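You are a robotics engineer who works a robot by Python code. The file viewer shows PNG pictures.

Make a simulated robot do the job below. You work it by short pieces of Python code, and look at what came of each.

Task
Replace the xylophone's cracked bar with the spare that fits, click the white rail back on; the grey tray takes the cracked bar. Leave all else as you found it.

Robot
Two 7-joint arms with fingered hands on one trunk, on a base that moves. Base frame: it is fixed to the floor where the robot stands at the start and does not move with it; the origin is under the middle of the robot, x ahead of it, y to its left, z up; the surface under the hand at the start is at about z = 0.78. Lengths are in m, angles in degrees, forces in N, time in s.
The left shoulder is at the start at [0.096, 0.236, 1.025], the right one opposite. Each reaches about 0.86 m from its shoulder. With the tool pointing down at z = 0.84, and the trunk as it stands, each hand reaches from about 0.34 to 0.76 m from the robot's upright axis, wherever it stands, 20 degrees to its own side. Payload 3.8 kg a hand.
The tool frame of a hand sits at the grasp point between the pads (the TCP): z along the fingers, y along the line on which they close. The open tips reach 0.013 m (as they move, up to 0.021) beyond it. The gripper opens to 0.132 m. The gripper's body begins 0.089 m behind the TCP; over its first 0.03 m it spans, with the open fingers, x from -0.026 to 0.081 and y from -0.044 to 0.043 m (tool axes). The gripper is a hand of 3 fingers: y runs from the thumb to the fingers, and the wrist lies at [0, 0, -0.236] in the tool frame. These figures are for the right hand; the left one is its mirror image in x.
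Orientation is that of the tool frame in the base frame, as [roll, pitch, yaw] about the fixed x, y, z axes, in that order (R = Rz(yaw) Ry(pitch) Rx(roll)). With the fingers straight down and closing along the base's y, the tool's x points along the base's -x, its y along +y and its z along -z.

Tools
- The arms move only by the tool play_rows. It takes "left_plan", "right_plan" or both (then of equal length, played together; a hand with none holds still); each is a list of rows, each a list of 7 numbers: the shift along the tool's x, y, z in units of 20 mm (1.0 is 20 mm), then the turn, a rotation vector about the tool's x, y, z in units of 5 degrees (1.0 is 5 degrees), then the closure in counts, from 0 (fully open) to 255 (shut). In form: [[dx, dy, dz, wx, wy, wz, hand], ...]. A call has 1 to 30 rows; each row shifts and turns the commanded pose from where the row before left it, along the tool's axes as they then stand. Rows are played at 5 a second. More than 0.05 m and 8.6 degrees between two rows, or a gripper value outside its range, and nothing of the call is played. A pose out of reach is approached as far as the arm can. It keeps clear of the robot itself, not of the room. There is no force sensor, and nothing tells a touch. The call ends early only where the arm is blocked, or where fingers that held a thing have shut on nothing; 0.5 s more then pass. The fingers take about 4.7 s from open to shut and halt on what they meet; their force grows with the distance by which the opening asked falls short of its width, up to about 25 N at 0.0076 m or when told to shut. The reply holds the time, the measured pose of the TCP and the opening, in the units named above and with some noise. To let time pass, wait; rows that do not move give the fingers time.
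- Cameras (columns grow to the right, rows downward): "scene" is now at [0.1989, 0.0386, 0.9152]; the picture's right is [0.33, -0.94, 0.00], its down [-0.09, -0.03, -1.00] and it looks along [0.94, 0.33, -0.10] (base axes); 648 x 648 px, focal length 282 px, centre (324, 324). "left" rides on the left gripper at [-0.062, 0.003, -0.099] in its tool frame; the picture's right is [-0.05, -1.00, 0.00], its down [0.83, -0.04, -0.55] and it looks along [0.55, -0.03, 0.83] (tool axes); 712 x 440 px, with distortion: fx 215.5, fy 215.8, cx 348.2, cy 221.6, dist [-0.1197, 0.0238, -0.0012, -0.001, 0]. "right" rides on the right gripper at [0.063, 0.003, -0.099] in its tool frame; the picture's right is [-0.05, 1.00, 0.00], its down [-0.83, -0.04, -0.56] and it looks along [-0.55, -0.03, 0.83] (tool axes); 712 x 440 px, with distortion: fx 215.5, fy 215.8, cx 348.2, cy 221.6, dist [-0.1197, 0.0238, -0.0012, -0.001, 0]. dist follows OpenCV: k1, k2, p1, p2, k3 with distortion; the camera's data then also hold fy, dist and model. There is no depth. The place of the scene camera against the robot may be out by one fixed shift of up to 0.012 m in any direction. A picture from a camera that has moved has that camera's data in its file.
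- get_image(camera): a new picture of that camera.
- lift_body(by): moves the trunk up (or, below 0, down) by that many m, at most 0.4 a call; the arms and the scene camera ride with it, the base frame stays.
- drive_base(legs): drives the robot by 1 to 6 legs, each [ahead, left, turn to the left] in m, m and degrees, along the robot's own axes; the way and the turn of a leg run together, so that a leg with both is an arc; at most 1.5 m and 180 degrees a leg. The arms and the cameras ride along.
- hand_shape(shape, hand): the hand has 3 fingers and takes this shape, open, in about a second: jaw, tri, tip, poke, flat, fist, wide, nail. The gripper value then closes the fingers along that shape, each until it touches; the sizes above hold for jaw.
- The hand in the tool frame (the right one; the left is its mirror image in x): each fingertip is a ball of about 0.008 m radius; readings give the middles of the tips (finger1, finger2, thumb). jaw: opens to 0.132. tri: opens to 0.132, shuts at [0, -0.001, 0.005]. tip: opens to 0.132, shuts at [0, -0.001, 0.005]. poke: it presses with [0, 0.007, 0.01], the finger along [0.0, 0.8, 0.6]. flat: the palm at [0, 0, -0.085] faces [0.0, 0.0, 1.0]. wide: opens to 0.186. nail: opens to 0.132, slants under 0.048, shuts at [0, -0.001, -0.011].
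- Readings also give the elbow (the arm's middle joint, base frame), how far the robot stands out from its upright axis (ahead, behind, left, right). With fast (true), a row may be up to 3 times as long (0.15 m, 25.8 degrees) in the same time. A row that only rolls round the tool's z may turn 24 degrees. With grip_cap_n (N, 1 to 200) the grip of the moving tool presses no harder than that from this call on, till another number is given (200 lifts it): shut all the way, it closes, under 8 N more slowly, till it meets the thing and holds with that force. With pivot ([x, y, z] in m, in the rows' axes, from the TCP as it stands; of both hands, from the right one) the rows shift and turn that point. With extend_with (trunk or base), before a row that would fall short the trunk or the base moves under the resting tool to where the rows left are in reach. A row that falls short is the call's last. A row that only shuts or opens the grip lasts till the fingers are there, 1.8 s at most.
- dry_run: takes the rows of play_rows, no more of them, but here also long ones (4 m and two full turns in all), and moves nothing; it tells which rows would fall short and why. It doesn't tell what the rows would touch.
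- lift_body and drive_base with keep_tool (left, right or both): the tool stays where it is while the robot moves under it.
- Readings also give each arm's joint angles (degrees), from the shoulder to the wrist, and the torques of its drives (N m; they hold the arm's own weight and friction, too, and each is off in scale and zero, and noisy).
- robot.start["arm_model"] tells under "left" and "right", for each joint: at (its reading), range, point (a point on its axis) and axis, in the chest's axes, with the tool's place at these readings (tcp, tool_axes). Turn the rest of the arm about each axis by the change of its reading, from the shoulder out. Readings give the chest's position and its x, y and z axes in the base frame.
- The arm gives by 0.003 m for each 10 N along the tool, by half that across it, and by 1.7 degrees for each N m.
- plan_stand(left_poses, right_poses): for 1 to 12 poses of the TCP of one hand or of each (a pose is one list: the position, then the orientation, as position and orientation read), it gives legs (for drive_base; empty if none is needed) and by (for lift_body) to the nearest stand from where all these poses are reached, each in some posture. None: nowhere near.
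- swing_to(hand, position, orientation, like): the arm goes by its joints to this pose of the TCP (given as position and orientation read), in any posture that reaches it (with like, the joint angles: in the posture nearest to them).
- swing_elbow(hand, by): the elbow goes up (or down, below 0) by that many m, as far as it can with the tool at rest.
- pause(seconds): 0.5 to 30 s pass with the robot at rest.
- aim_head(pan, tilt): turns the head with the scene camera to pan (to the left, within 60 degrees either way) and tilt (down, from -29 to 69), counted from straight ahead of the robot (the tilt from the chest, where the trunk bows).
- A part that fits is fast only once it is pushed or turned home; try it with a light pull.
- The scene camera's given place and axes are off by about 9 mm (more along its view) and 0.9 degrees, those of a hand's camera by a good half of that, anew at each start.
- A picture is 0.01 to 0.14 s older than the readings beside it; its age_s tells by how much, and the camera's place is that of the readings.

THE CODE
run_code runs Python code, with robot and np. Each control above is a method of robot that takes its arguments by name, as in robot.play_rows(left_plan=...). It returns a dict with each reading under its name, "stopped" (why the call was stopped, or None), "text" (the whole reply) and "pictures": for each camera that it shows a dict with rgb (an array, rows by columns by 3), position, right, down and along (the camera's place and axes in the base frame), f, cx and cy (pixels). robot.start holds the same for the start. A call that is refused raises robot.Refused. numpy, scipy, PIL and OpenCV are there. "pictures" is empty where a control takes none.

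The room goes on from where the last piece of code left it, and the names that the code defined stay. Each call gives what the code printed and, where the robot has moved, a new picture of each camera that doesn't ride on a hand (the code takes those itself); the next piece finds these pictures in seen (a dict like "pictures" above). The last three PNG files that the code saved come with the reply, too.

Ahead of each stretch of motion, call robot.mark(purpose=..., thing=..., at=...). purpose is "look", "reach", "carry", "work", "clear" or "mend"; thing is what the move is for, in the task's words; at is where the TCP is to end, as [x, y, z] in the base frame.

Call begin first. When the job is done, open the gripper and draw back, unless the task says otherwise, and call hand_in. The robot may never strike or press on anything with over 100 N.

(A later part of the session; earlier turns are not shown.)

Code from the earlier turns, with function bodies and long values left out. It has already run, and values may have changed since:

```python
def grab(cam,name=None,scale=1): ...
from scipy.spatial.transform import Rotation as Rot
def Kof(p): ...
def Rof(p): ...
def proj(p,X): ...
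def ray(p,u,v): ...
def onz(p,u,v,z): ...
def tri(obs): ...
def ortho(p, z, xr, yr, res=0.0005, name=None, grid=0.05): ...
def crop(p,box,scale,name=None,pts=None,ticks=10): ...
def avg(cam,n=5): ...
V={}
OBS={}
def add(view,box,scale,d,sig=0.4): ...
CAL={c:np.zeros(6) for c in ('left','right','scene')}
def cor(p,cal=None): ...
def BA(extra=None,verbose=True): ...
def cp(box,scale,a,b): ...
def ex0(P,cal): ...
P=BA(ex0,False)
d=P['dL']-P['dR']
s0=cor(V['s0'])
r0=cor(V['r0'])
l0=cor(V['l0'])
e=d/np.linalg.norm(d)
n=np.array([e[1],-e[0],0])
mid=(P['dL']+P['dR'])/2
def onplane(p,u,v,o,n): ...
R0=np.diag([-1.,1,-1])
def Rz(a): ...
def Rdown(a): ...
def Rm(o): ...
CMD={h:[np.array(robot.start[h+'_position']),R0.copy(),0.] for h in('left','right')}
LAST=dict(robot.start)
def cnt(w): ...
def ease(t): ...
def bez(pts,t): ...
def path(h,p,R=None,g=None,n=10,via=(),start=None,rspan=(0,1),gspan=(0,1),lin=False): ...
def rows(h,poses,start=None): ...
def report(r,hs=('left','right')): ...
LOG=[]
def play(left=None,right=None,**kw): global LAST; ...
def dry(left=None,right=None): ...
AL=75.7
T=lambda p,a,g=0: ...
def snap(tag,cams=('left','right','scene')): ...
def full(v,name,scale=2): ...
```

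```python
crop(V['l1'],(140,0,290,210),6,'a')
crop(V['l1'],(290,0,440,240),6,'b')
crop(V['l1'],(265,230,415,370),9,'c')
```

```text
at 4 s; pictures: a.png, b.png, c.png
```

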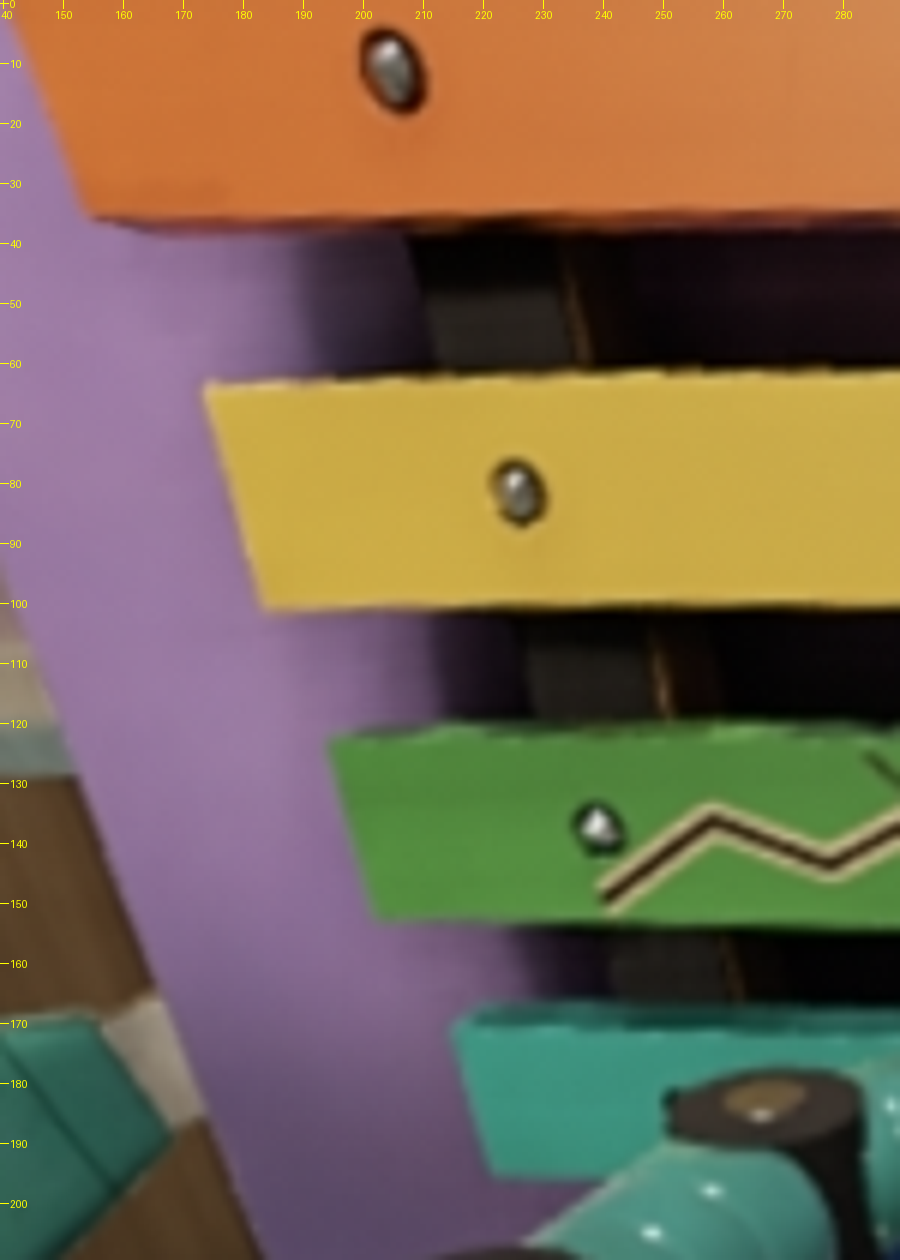

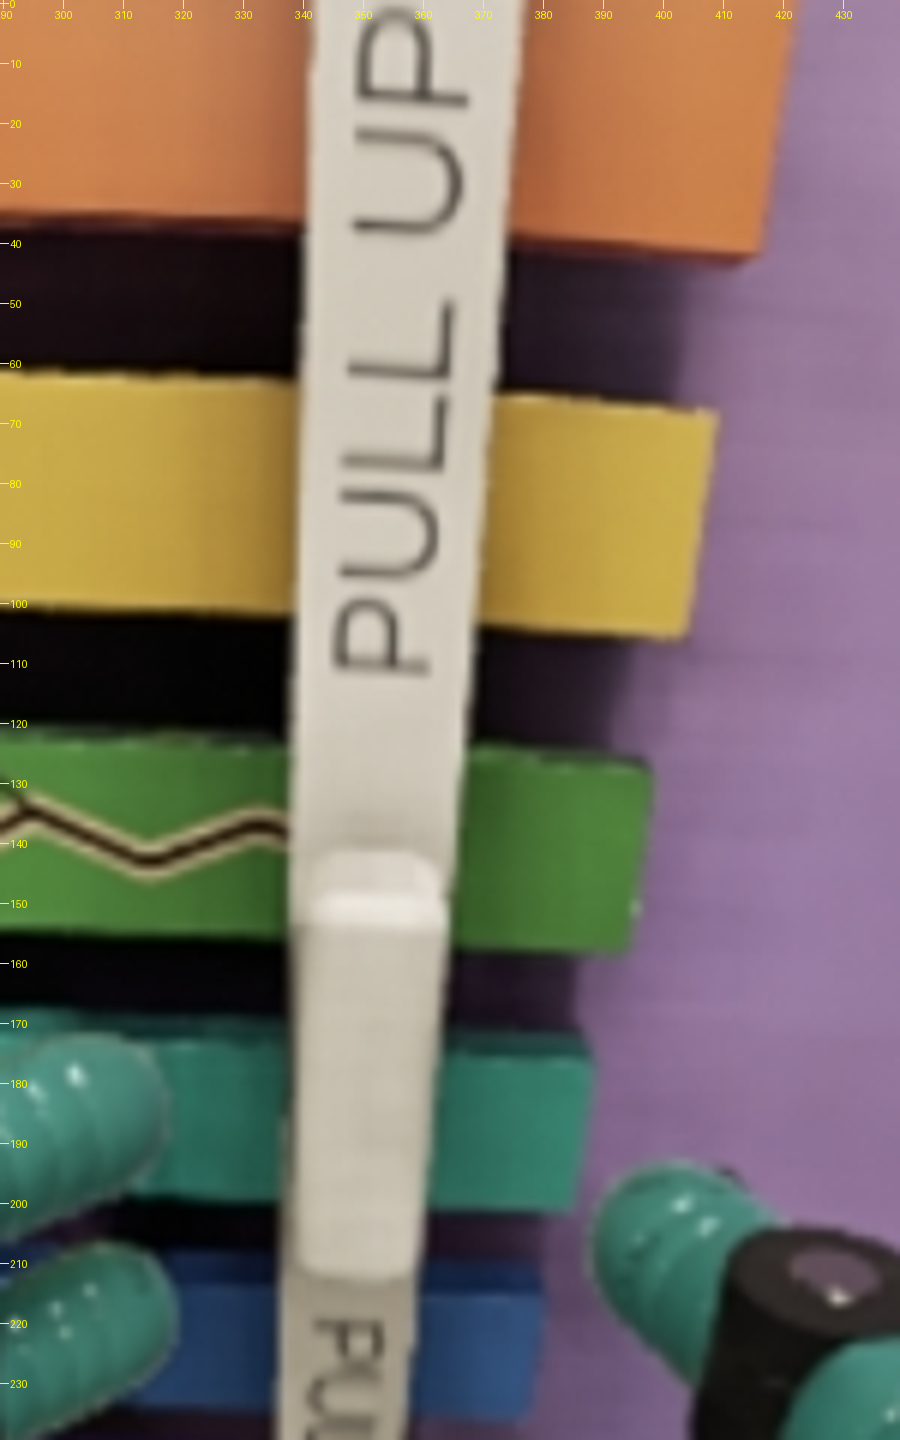

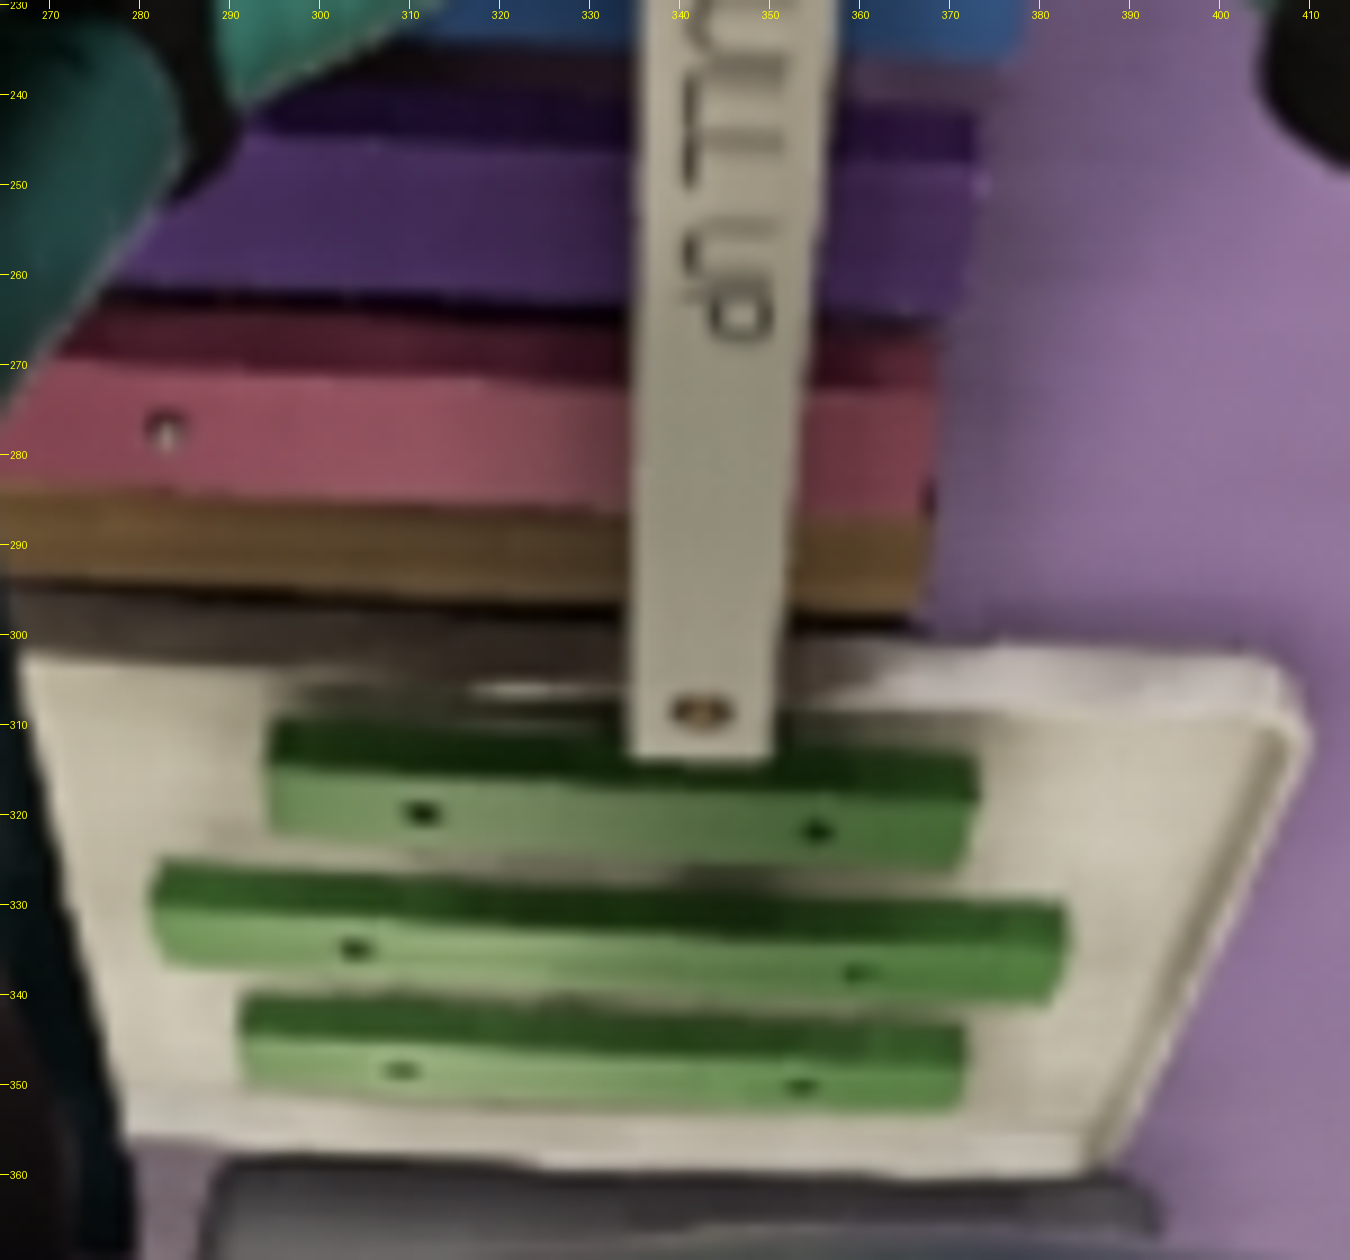

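```python
add('l1',(140,0),6,{'h1':(393,71),'h2':(519,492),'h3':(599,829),'fr1':(86,216),'fl2':(203,383),'fr2':(263,610),'fl3':(327,740),'fr3':(375,919),'fl4':(451,1027),'fr4':(491,1175)})
add('l1',(290,0),6,{'br1':(762,254),'bl2':(718,412),'br2':(688,638),'bl3':(656,770),'br3':(631,954),'bl4':(597,1057),'br4':(575,1213),'bl5':(547,1297),'br5':(530,1422)})
add('l1',(265,230),9,{'h7':(166,430),'dR':(702,712),'rfR':(628,759),'rbR':(771,760),'Sf':(421,813),'Sb':(817,831),'Lf':(355,948),'Lb':(858,973),'Mf':(401,1071),'Mb':(801,1087),'bl6':(982,161),'br6':(962,320),'bl7':(940,390),'br7':(925,518)})
add('r0',(330,150),8,{'br4':(935,1157),'bl4':(1037,1165),'br5':(748,1130),'bl5':(858,1141)},0.7)
KN=[]
def tipw(state,h,i):
    return np.array(state[h+'_position'])+Rm(state[h+'_orientation'])@np.array(state[h+'_fingertips'][i])
def known(view,box,scale,h,d,sig=1.0,state=None):
    for i,q in d.items(): KN.append((view,tipw(state or V[view]['state'],h,i),np.array(cp(box,scale,*q)),sig))
known('l1',(290,0),6,'left',{0:(86,1120),1:(104,1318),2:(678,1250)},1.2)
known('s1',(230,250),6,'left',{0:(597,487),1:(693,495),2:(775,464)},.6)
known('s0',(420,140),6,'right',{0:(262,908)},1.5,robot.start)
known('r0',(170,140),8,'right',{2:(350,675)},1.5,robot.start)
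known('r0',(0,0),2,'right',{0:(967,384),1:(944,456)},1.5,robot.start)
def ex1(P,cal):
    z=np.array([P[k][2] for k in P if k[:2] in('fl','fr','bl','br')])
    z2=np.array([P[k][2] for k in P if k in('dL','dR','rfL','rfR','rbR','rbL')])
    z3=np.array([P[k][2] for k in P if k[0] in 'SLM'])
    return np.r_[(z-z.mean())/0.0003,(z2-z2.mean())/0.0004,(z3-z3.mean())/0.0003,np.concatenate([(proj(cor(V[v],cal),X)[0]-uv)/s for v,X,uv,s in KN])]
P=BA(ex1)
for v,X,uv,s in KN:print(v,proj(cor(V[v]),X)[0]-uv)
l1=cor(V['l1']);zb=P['fl3'][2]
Q={k:onz(l1,*o[:2],zb) for (v,k),o in OBS.items() if v=='l1'}
for i in (2,3,4): print(i,'L',np.linalg.norm(Q['fl%d'%i]-Q['bl%d'%i]),'w',np.linalg.norm(Q['fl%d'%i]-Q['fr%d'%i]),np.linalg.norm(Q['bl%d'%i]-Q['br%d'%i]),'c',sum(Q[k+str(i)] for k in('fl','fr','bl','br'))/4)
print('Mholes',np.linalg.norm(onz(l1,*OBS['l1','Mb'][:2],P['Mf'][2])-P['Mf']))
zh=P['dR'][2]+0.021
print('handle',[onz(l1,*cp((290,0),6,*q),zh) for q in[(305,905),(447,912),(298,1276),(415,1281)]])
ortho(l1,zb,(0.42,0.66),(0.0,0.28),0.0002,'a',0.02)
```

```text
cost 82.31824970071946 284
left [-3.2005  1.4195 -9.1164] [-0.4974 -0.2723  0.6322] sd [0.4129 0.5033 0.3462]
right [ 4.392  -2.3529  5.7209] [ 0.4964 -0.0861  0.7187] sd [0.5508 0.6916 0.6698]
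scene [  1.8464 -12.2046   6.9186] [-0.3142  0.2514 -0.164 ] sd [0.8457 0.8595 0.7674]
Lb [ 0.514  -0.2021  0.795 ] [0.9726 1.1233 0.7419] {'r0': (-0.0, -0.0), 'l1': (0.0, -0.1)}
Lf [ 0.4146 -0.1722  0.7949] [0.81   0.9724 0.7366] {'l0': (-0.0, 0.3), 'r0': (0.2, -0.0), 'l1': (0.5, 0.3)}
Mf [ 0.4054 -0.2264  0.795 ] [0.8619 1.1693 0.7516] {'l0': (0.2, 0.2), 'r0': (0.2, -0.2), 'l1': (0.1, -0.2)}
Sb [ 0.5159 -0.1454  0.7949] [0.9039 0.9332 0.731 ] {'r0': (-0.0, 0.2), 'l1': (-0.1, 0.0)}
Sf [ 0.4453 -0.1242  0.795 ] [0.7732 0.818  0.7171] {'l0': (-0.1, 0.4), 'r0': (0.1, 0.1), 'l1': (0.7, 0.2)}
bl4 [0.5965 0.1155 0.8185] [0.4974 0.487  0.5092] {'l1': (0.0, 0.0), 'r0': (0.3, 0.0)}
bl5 [0.5839 0.0758 0.8185] [0.5569 0.5751 0.5056] {'l1': (0.0, 0.0), 'r0': (0.1, 0.0)}
br4 [0.5902 0.0907 0.8186] [0.535  0.569  0.5126] {'l1': (-0.1, -0.2), 'r0': (-1.0, -0.1)}
br5 [0.5776 0.0512 0.8186] [0.5992 0.6892 0.5099] {'l1': (-0.1, -0.2), 'r0': (-1.1, 0.1)}
dL [0.6117 0.3077 0.8338] [1.7015 1.458  0.6112] {'s0': (-0.1, 0.2), 'r0': (-0.1, 0.1)}
dR [ 0.5177 -0.0449  0.8336] [0.7235 0.549  0.502 ] {'r0': (0.1, 0.0), 's0': (0.1, -0.1), 'l1': (-0.0, -0.0)}
fl0 [0.4636 0.3206 0.818 ] [0.4412 0.5484 0.5485] {'l0': (0.4, -0.0), 's0': (-0.3, -1.3), 'r0': (0.1, 0.0)}
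fl1 [0.4605 0.2792 0.8182] [0.4568 0.5201 0.5045] {'l0': (0.4, -0.0), 's0': (-0.4, -0.9), 'r0': (-0.1, -0.1)}
fl2 [0.4573 0.2373 0.8183] [0.3984 0.3541 0.4723] {'l0': (0.8, -0.3), 's0': (-0.5, -0.4), 'r0': (-0.1, -0.3), 'l1': (-0.0, -0.0)}
fl3 [0.4501 0.1962 0.8183] [0.4444 0.3776 0.4724] {'l0': (0.6, -0.3), 's0': (-0.5, -0.7), 'r0': (-0.3, -0.5), 'l1': (-0.1, 0.0)}
fl4 [0.446  0.1546 0.8182] [0.5018 0.4165 0.4699] {'l0': (0.3, -0.2), 's0': (-0.3, -0.2), 'l1': (-0.2, 0.2)}
fl5 [0.4425 0.1133 0.8185] [0.6264 0.482  0.4675] {'l0': (0.3, 0.0), 's0': (-0.1, -0.0)}
fl6 [0.4373 0.0714 0.8186] [0.6045 0.4313 0.4666] {'l0': (-0.4, -0.3), 'r0': (-0.1, -0.4), 's0': (0.2, -0.2)}
fl7 [0.4299 0.0311 0.8183] [0.6229 0.4411 0.4751] {'l0': (-0.1, 0.3), 'r0': (0.2, 0.1), 's0': (0.2, -0.3)}
fr0 [0.4563 0.296  0.8187] [0.4843 0.599  0.4911] {'l0': (-0.7, 0.4), 's0': (0.1, -0.3), 'r0': (-0.6, -0.0)}
fr1 [0.4539 0.2546 0.8187] [0.3811 0.3365 0.468 ] {'l0': (-0.2, -0.1), 's0': (-0.0, 0.2), 'r0': (-0.2, 0.2), 'l1': (-0.1, 0.1)}
fr2 [0.4507 0.2129 0.8187] [0.4189 0.3693 0.4725] {'l0': (-0.3, -0.2), 's0': (0.8, 0.7), 'r0': (0.7, -0.1), 'l1': (0.0, -0.0)}
fr3 [0.444  0.1724 0.8188] [0.4801 0.4039 0.473 ] {'l0': (-0.5, -0.1), 's0': (0.1, 0.2), 'l1': (0.1, 0.1)}
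fr4 [0.4402 0.131  0.8189] [0.5268 0.4242 0.4675] {'l0': (-0.4, -0.1), 's0': (0.0, 0.3), 'l1': (0.2, 0.1)}
fr5 [0.4369 0.0893 0.8188] [0.6787 0.4715 0.4813] {'l0': (0.0, -0.3), 's0': (-0.0, 0.4)}
fr6 [0.4319 0.0474 0.8188] [0.6201 0.4518 0.4828] {'l0': (-0.6, -0.5), 'r0': (0.3, 0.0), 's0': (0.4, 0.2)}
fr7 [0.4245 0.0071 0.8185] [0.6302 0.4662 0.4674] {'l0': (0.5, 0.1), 'r0': (0.5, 0.1), 's0': (0.1, 0.2)}
h0 [0.5006 0.2979 0.8195] [0.4312 0.4673 0.6351] {'l0': (-0.1, 0.1), 'r0': (0.4, 0.1), 's0': (0.5, 0.3)}
h1 [0.4959 0.2564 0.8193] [0.3608 0.2996 0.5464] {'l0': (0.1, 0.3), 'r0': (0.2, 0.2), 's0': (0.4, 0.4), 'l1': (0.0, -0.2)}
h2 [0.4907 0.2156 0.8194] [0.3995 0.3387 0.555 ] {'l0': (0.2, 0.1), 's0': (0.4, 0.2), 'l1': (-0.1, -0.2)}
h3 [0.4828 0.1754 0.8194] [0.4387 0.3698 0.5316] {'l0': (-0.0, 0.2), 's0': (0.1, -0.1), 'l1': (0.1, -0.1)}
h4 [0.4773 0.1341 0.8189] [0.5927 0.474  0.5641] {'l0': (0.0, -0.0), 's0': (-0.0, 0.0)}
h5 [0.4715 0.0933 0.8188] [0.6356 0.4652 0.5524] {'l0': (0.0, 0.0), 's0': (-0.0, 0.0)}
h6 [0.4651 0.0517 0.8188] [0.6257 0.4298 0.5346] {'l0': (0.1, 0.1), 'r0': (-0.1, 0.1), 's0': (-0.1, 0.1)}
h7 [0.4562 0.0115 0.8187] [0.6313 0.4501 0.5012] {'l0': (-0.1, 0.4), 'r0': (0.0, 0.0), 's0': (-0.2, 0.1), 'l1': (0.7, 0.4)}
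rbR [ 0.5246 -0.0593  0.8334] [0.7521 0.5921 0.5235] {'r0': (-0.4, -0.2), 's0': (-0.1, -0.5), 'l1': (-0.1, -0.1)}
rfL [0.6029 0.3189 0.8338] [1.6605 1.4854 0.6084] {'s0': (-0.1, 0.2), 'r0': (-0.0, 0.1)}
rfR [ 0.5046 -0.0539  0.8338] [0.7332 0.5565 0.4987] {'r0': (-0.0, -0.1), 's0': (0.0, -0.0), 'l1': (0.1, -0.1)}
l1 [-1.7114 -2.424 ]
l1 [-1.7426  1.2887]
l1 [-1.9327  0.0573]
s1 [-0.9431  0.6536]
s1 [0.5086 0.2572]
s1 [-0.0578 -0.386 ]
s0 [-2.3477 -0.0225]
r0 [-1.4401  2.9927]
r0 [-0.4316 -0.439 ]
r0 [-0.5402  0.9812]
2 L 0.16930161098335675 w 0.025245809874785724 0.02515609454067284 c [0.5358 0.2033 0.8183]
3 L 0.1643534013000933 w 0.024615631932080214 0.02487155190633067 c [0.5265 0.1631 0.8183]
4 L 0.15521555410745153 w 0.024774733020169717 0.025994177532044332 c [0.5182 0.1229 0.8183]
Mholes 0.09030668887708704
handle [array([0.5632, 0.1557, 0.8546]), array([0.5782, 0.1517, 0.8546]), array([0.5514, 0.1098, 0.8546]), array([0.5659, 0.1059, 0.8546])]
at 4 s; pictures: a.png
```

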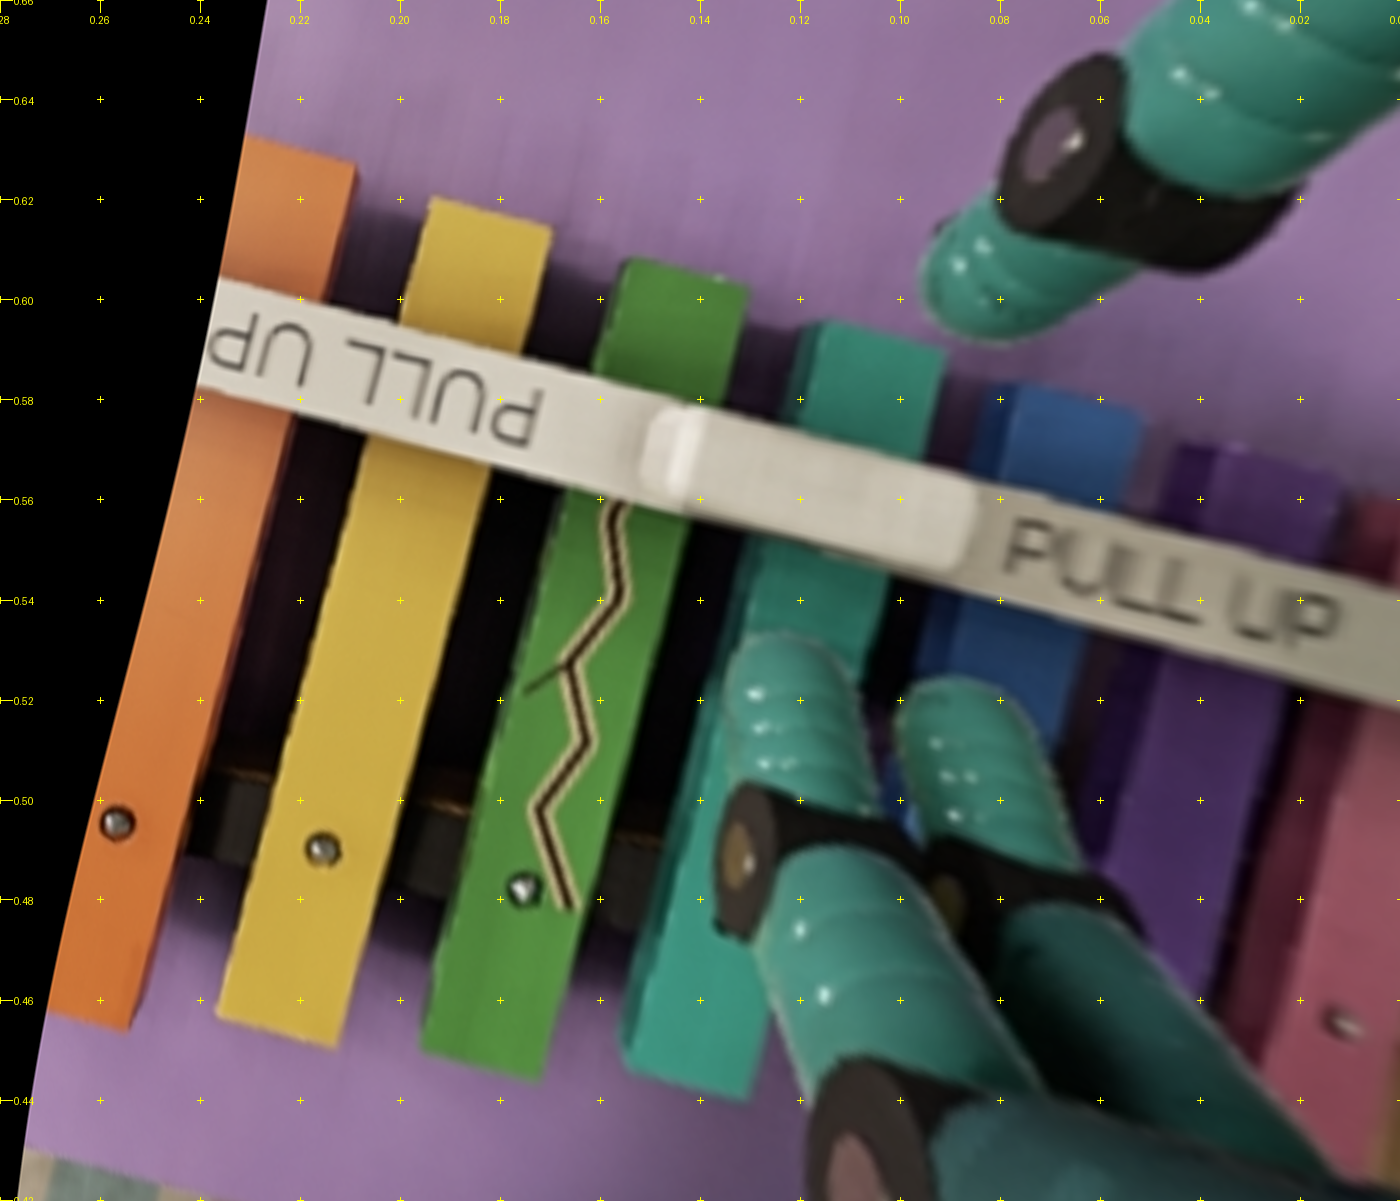

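```python
robot.mark(purpose='reach',thing='white rail',at=[0.5647,0.1308,0.849])
r=play(left=path('left',[0.5657,0.1302,0.8492],Rdown(75.5),cnt(.026),6))
snap('2')
full('l2','a');crop(V['s2'],(230,250,450,430),6,'c')
l2=cor(V['l2'])
crop(V['l2'],(270,130,430,270),8,'b',pts=proj(l2,[tipw(LAST,'left',i) for i in range(3)]+[[0.5632, 0.1557, 0.8546],[0.5782, 0.1517, 0.8546],[0.5514, 0.1098, 0.8546],[0.5659, 0.1059, 0.8546]]))
```

```text
t 5.9 stopped None chest [0.0515, -0.0012, 1.0277] base [0.0022, -0.0023, -0.3]
left [0.5648 0.1293 0.8494] [179.9, 0.0, -104.5] err mm [-0.9 -0.9  0.2] deg [ 0.03  0.1  -0.  ] w 0.0245
   tips [[-0.0123, 0.0207, 0.0055], [0.012, 0.0212, 0.0059], [-0.0009, -0.021, 0.004]] 
   q [118.1, 56.9, -74.4, 89.7, -83.4, 91.9, 44.9] tau [15.87, 5.73, 8.08, -0.54, -0.01, 0.16, -0.14] elbow [0.3897, 0.3723, 1.0722]
at 6 s; pictures: scene, a.png, c.png, b.png
```

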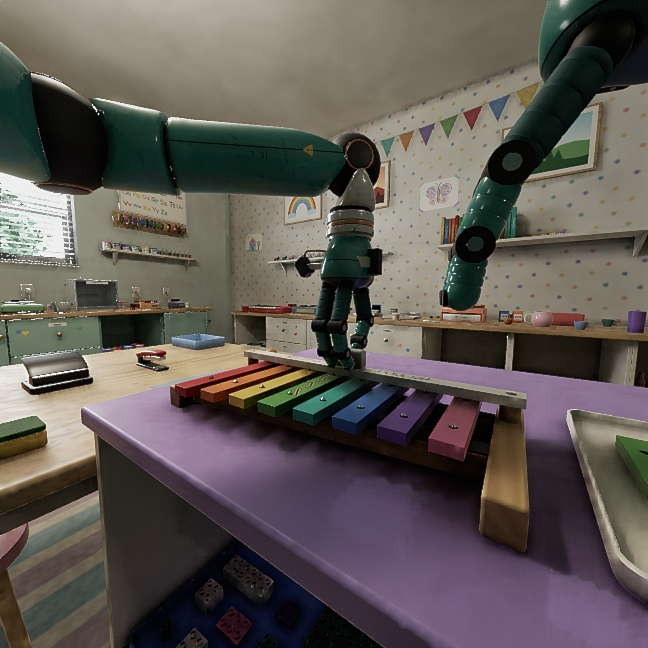

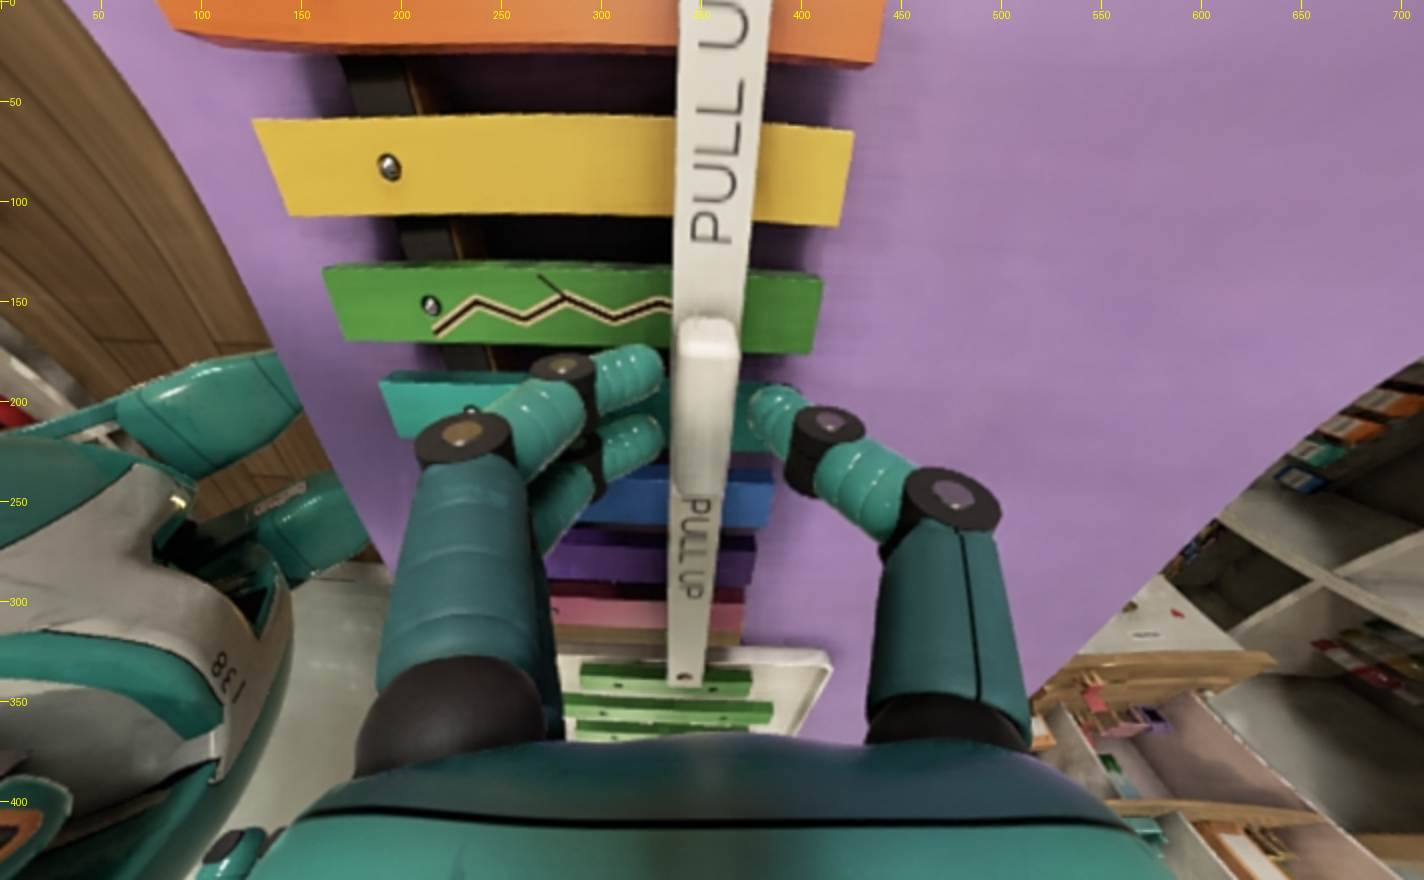

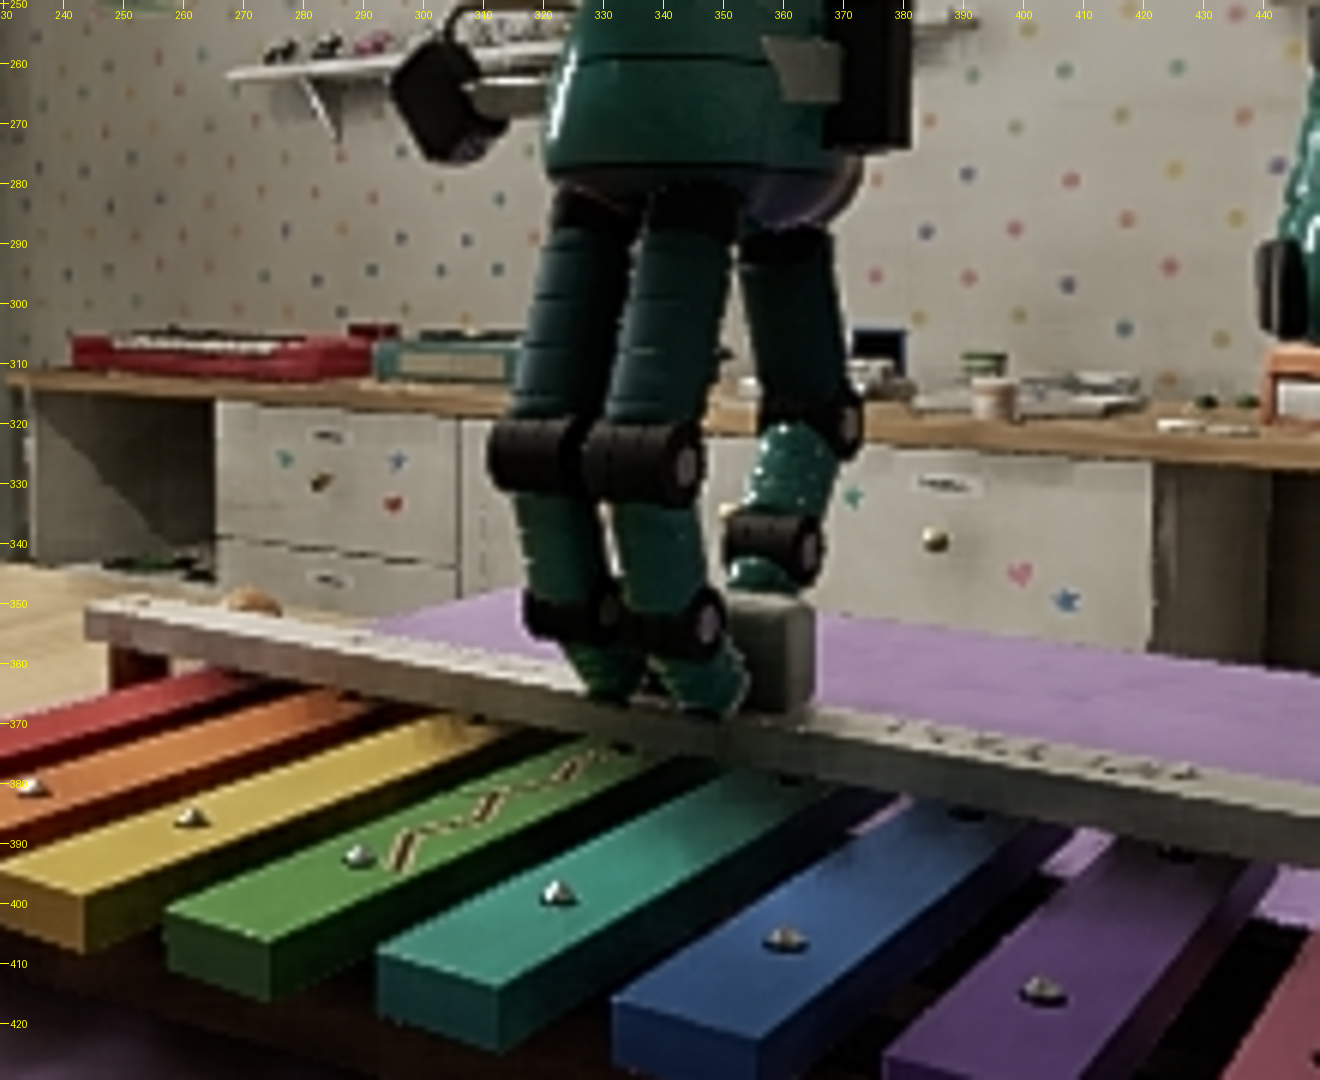

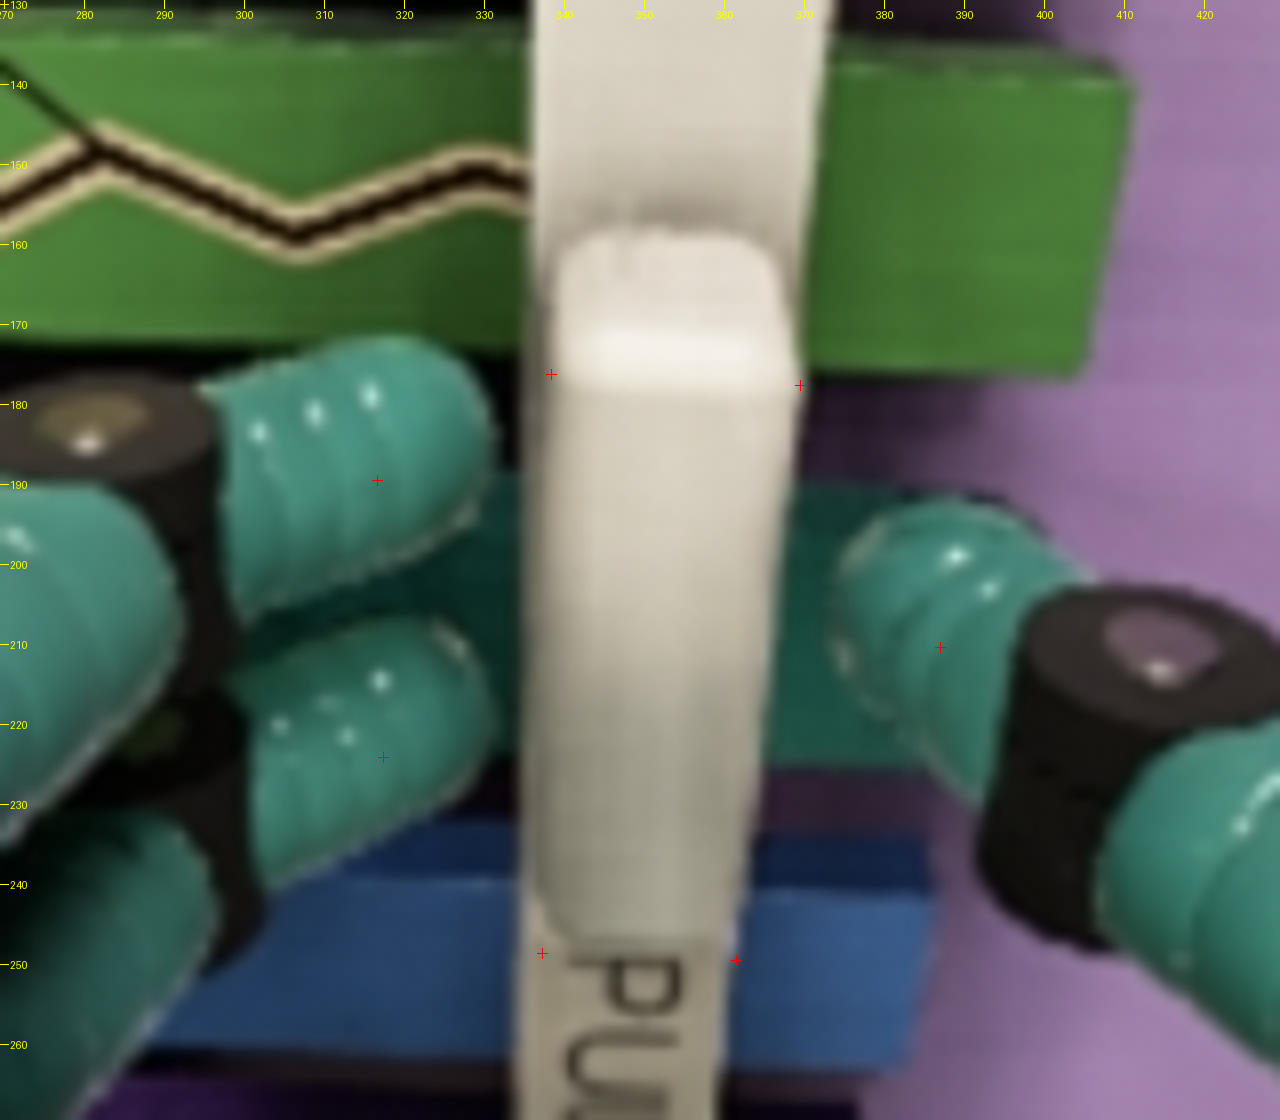

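```python
r=play(left=[[CMD['left'][0],CMD['left'][1],255]])
snap('3');GRASP_L=[x.copy() if hasattr(x,'copy') else x for x in CMD['left']]
robot.mark(purpose='work',thing='white rail',at=[0.565,0.130,0.885])
r=play(left=path('left',CMD['left'][0]+[0,0,0.008],n=4,lin=True))
snap('4')
full('l4','a');crop(V['s4'],(160,300,540,560),4,'c',ticks=20);crop(V['s3'],(160,300,540,560),4,'b',ticks=20)
```

```text
t 7.3 stopped None chest [0.0513, -0.0013, 1.0277] base [0.0022, -0.0023, -0.3]
left [0.5651 0.1305 0.8486] [179.8, 0.0, -104.5] err mm [-0.6  0.3 -0.6] deg [0.05 0.19 0.  ] w 0.0108
   tips [[-0.012, 0.0133, 0.0049], [0.0119, 0.0146, 0.0056], [-0.0002, -0.0133, 0.003]] 
   q [118.0, 56.9, -74.4, 89.6, -83.4, 92.0, 44.8] tau [16.73, 5.56, 8.04, -1.49, -0.58, 0.04, -0.22] elbow [0.3902, 0.3725, 1.0709]
t 8.5 stopped None chest [0.0518, -0.0011, 1.0277] base [0.0022, -0.0023, -0.3]
left [0.5643 0.1305 0.8569] [-180.0, 0.0, -104.4] err mm [-1.4  0.3 -0.3] deg [-0.  -0.   0.1] w 0.0098
   tips [[-0.0122, 0.0143, 0.0057], [0.0119, 0.0146, 0.0056], [-0.0002, -0.0133, 0.003]] 
   q [118.7, 57.3, -73.9, 89.7, -82.9, 92.8, 44.8] tau [18.69, 6.12, 9.66, -0.92, -0.05, 0.07, -0.17] elbow [0.3892, 0.3713, 1.0751]
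at 9 s; pictures: scene, a.png, c.png, b.png
```

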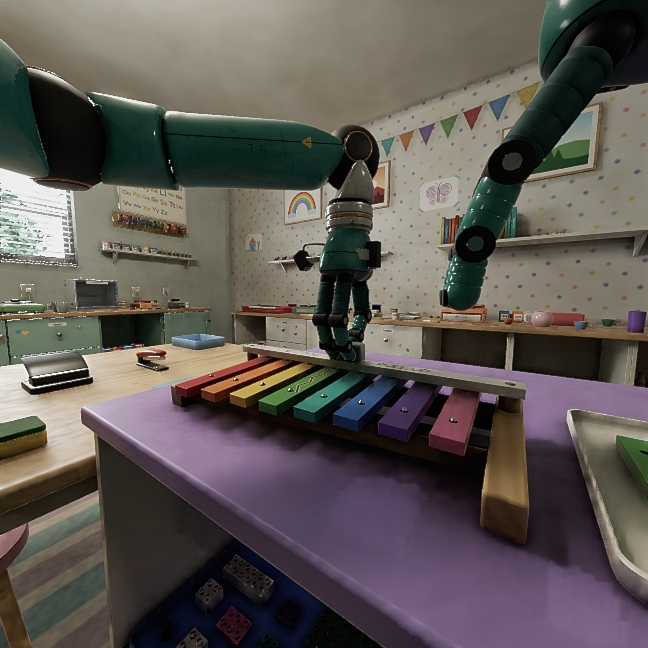

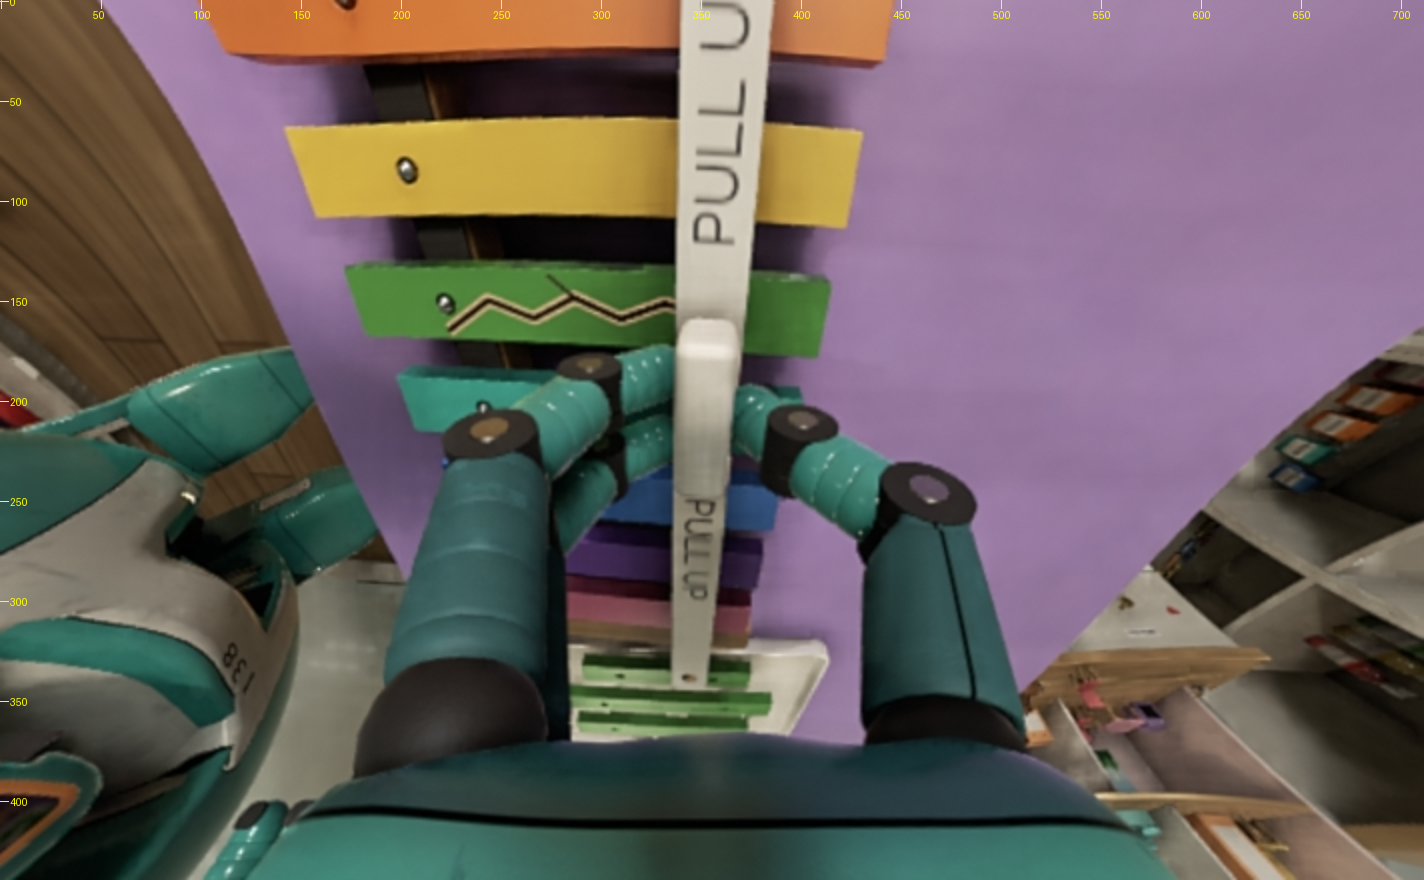

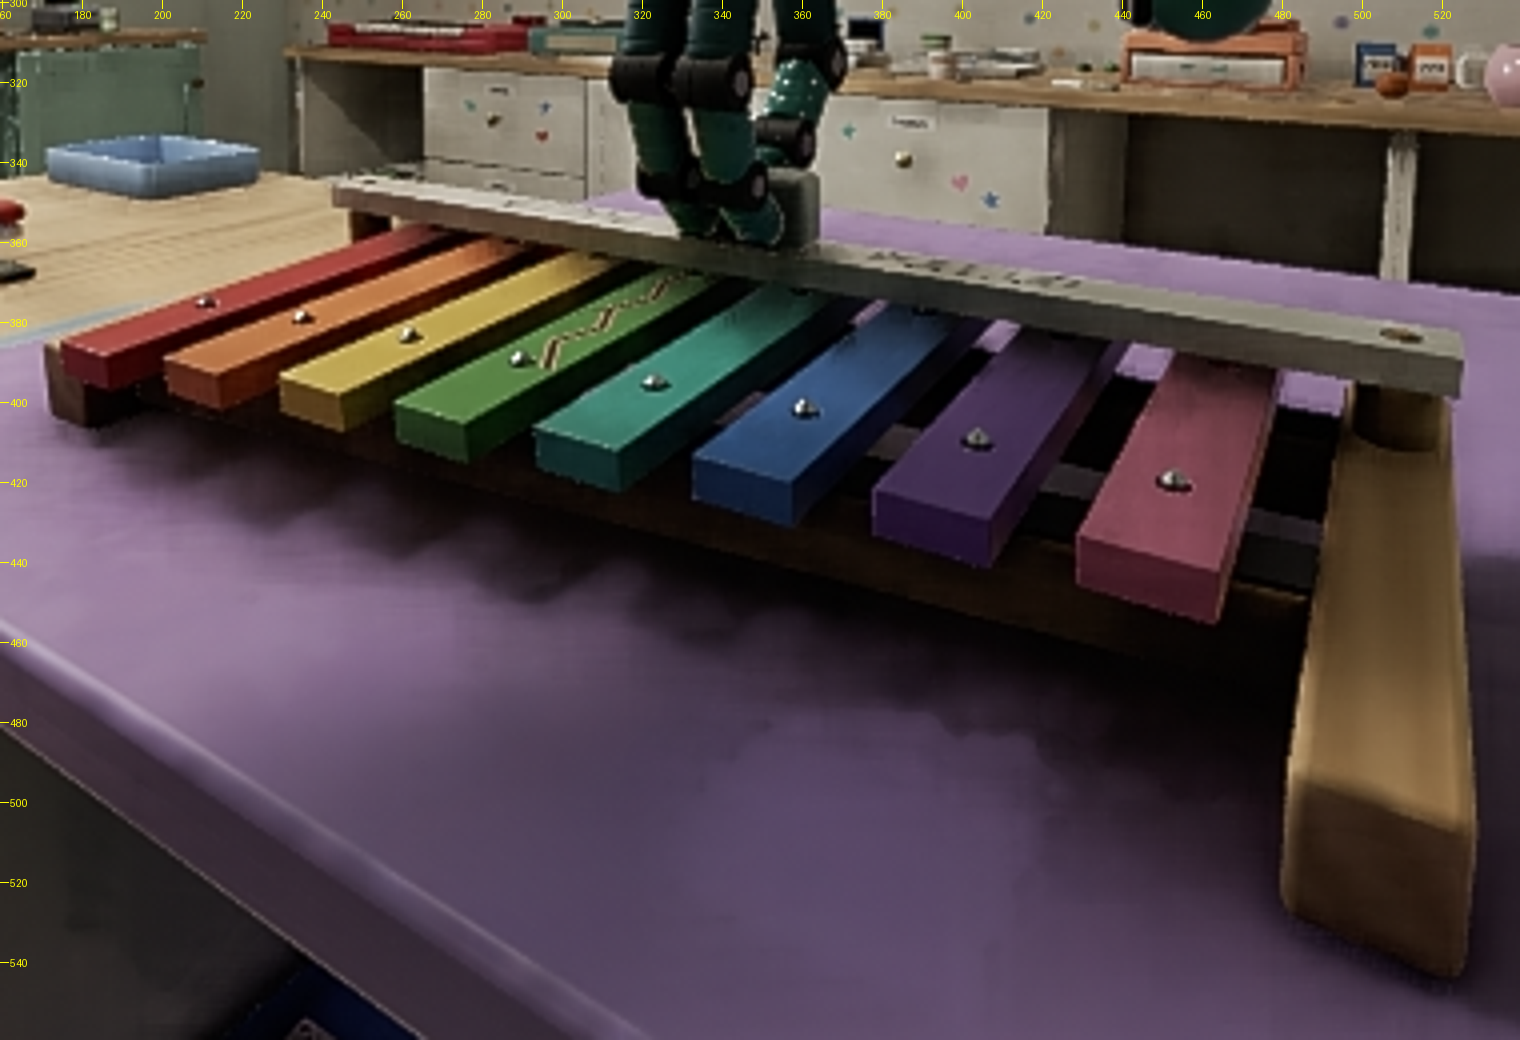

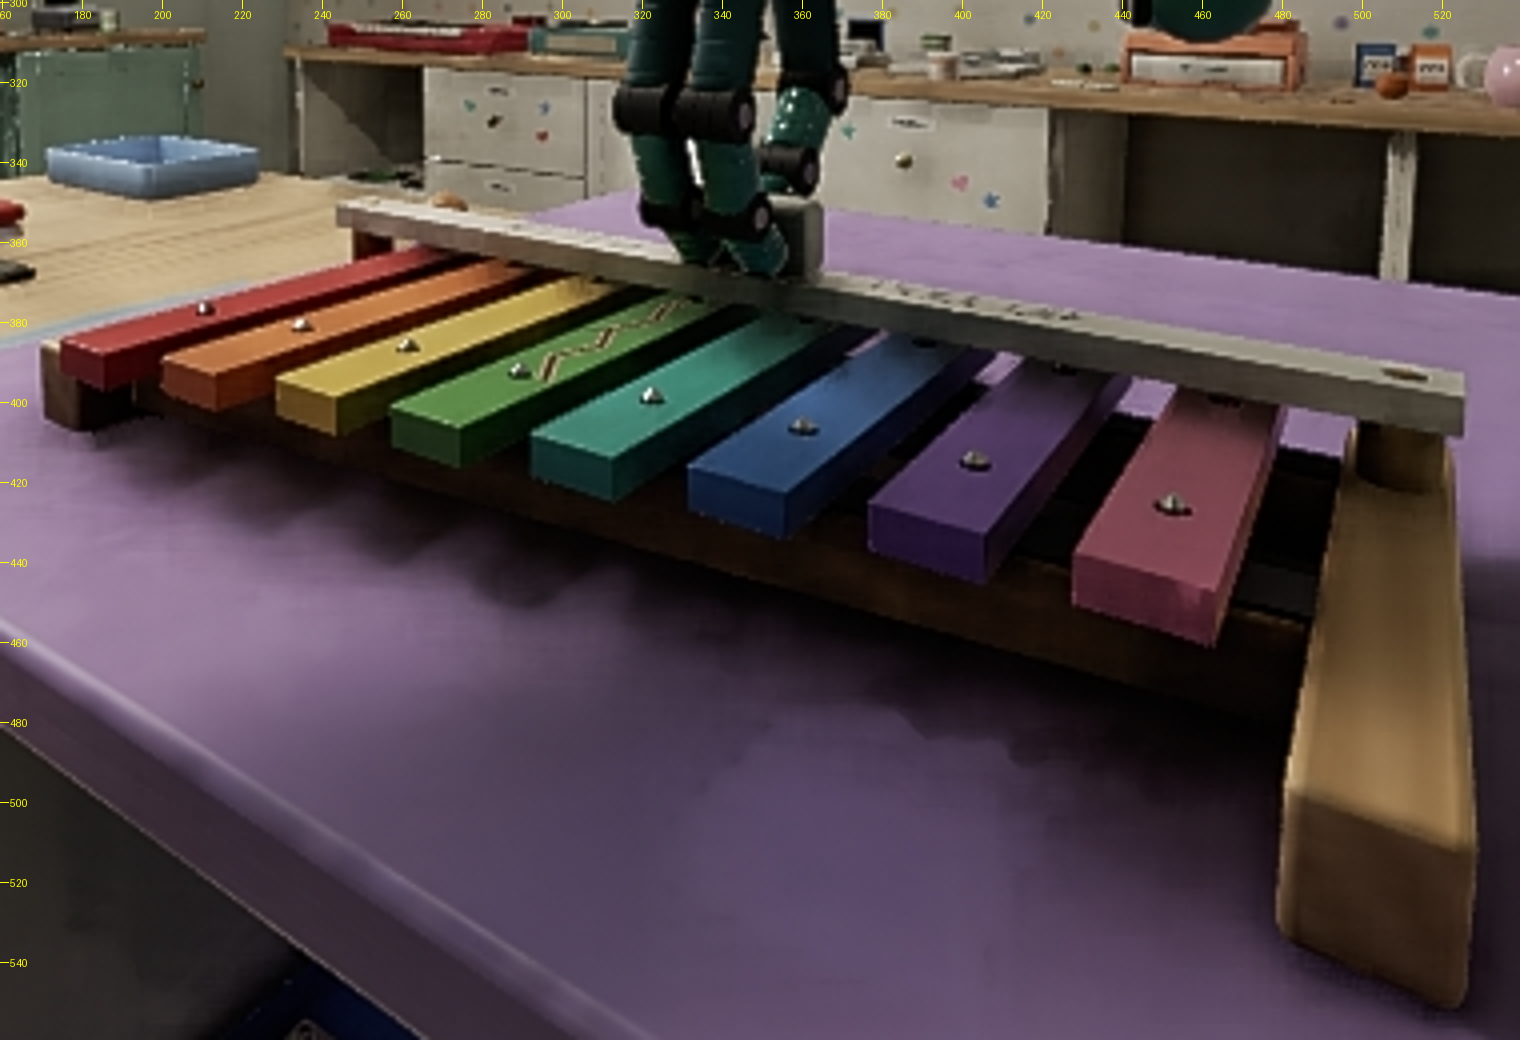

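```python
YAW=-14.6
n=Rz(YAW)@[1,0,0];e=Rz(YAW)@[0,1,0];Z=np.array([0,0,1.])
Rh=Rot.from_rotvec(n*np.radians(15)).as_matrix()@Rdown(YAW)
pr_=path('right',[0.499,0.046,0.846],Rh,250,23,via=[(0.495,0.035,0.92)],rspan=(0,.8))
pl_=path('left',GRASP_L[0],n=4);pl_+= [pl_[-1]]*(len(pr_)-4)
dry(pl_,pr_)
```

```text
every row is in reach
left fingertips at the last pose, as now bent (base frame): [[0.554, 0.146, 0.843], [0.548, 0.123, 0.843], [0.578, 0.128, 0.846]]
right fingertips at the last pose, as now bent (base frame): [[0.505, 0.119, 0.86], [0.528, 0.113, 0.861], [0.48, -0.023, 0.823]]
at 9 s; pictures: scene
```

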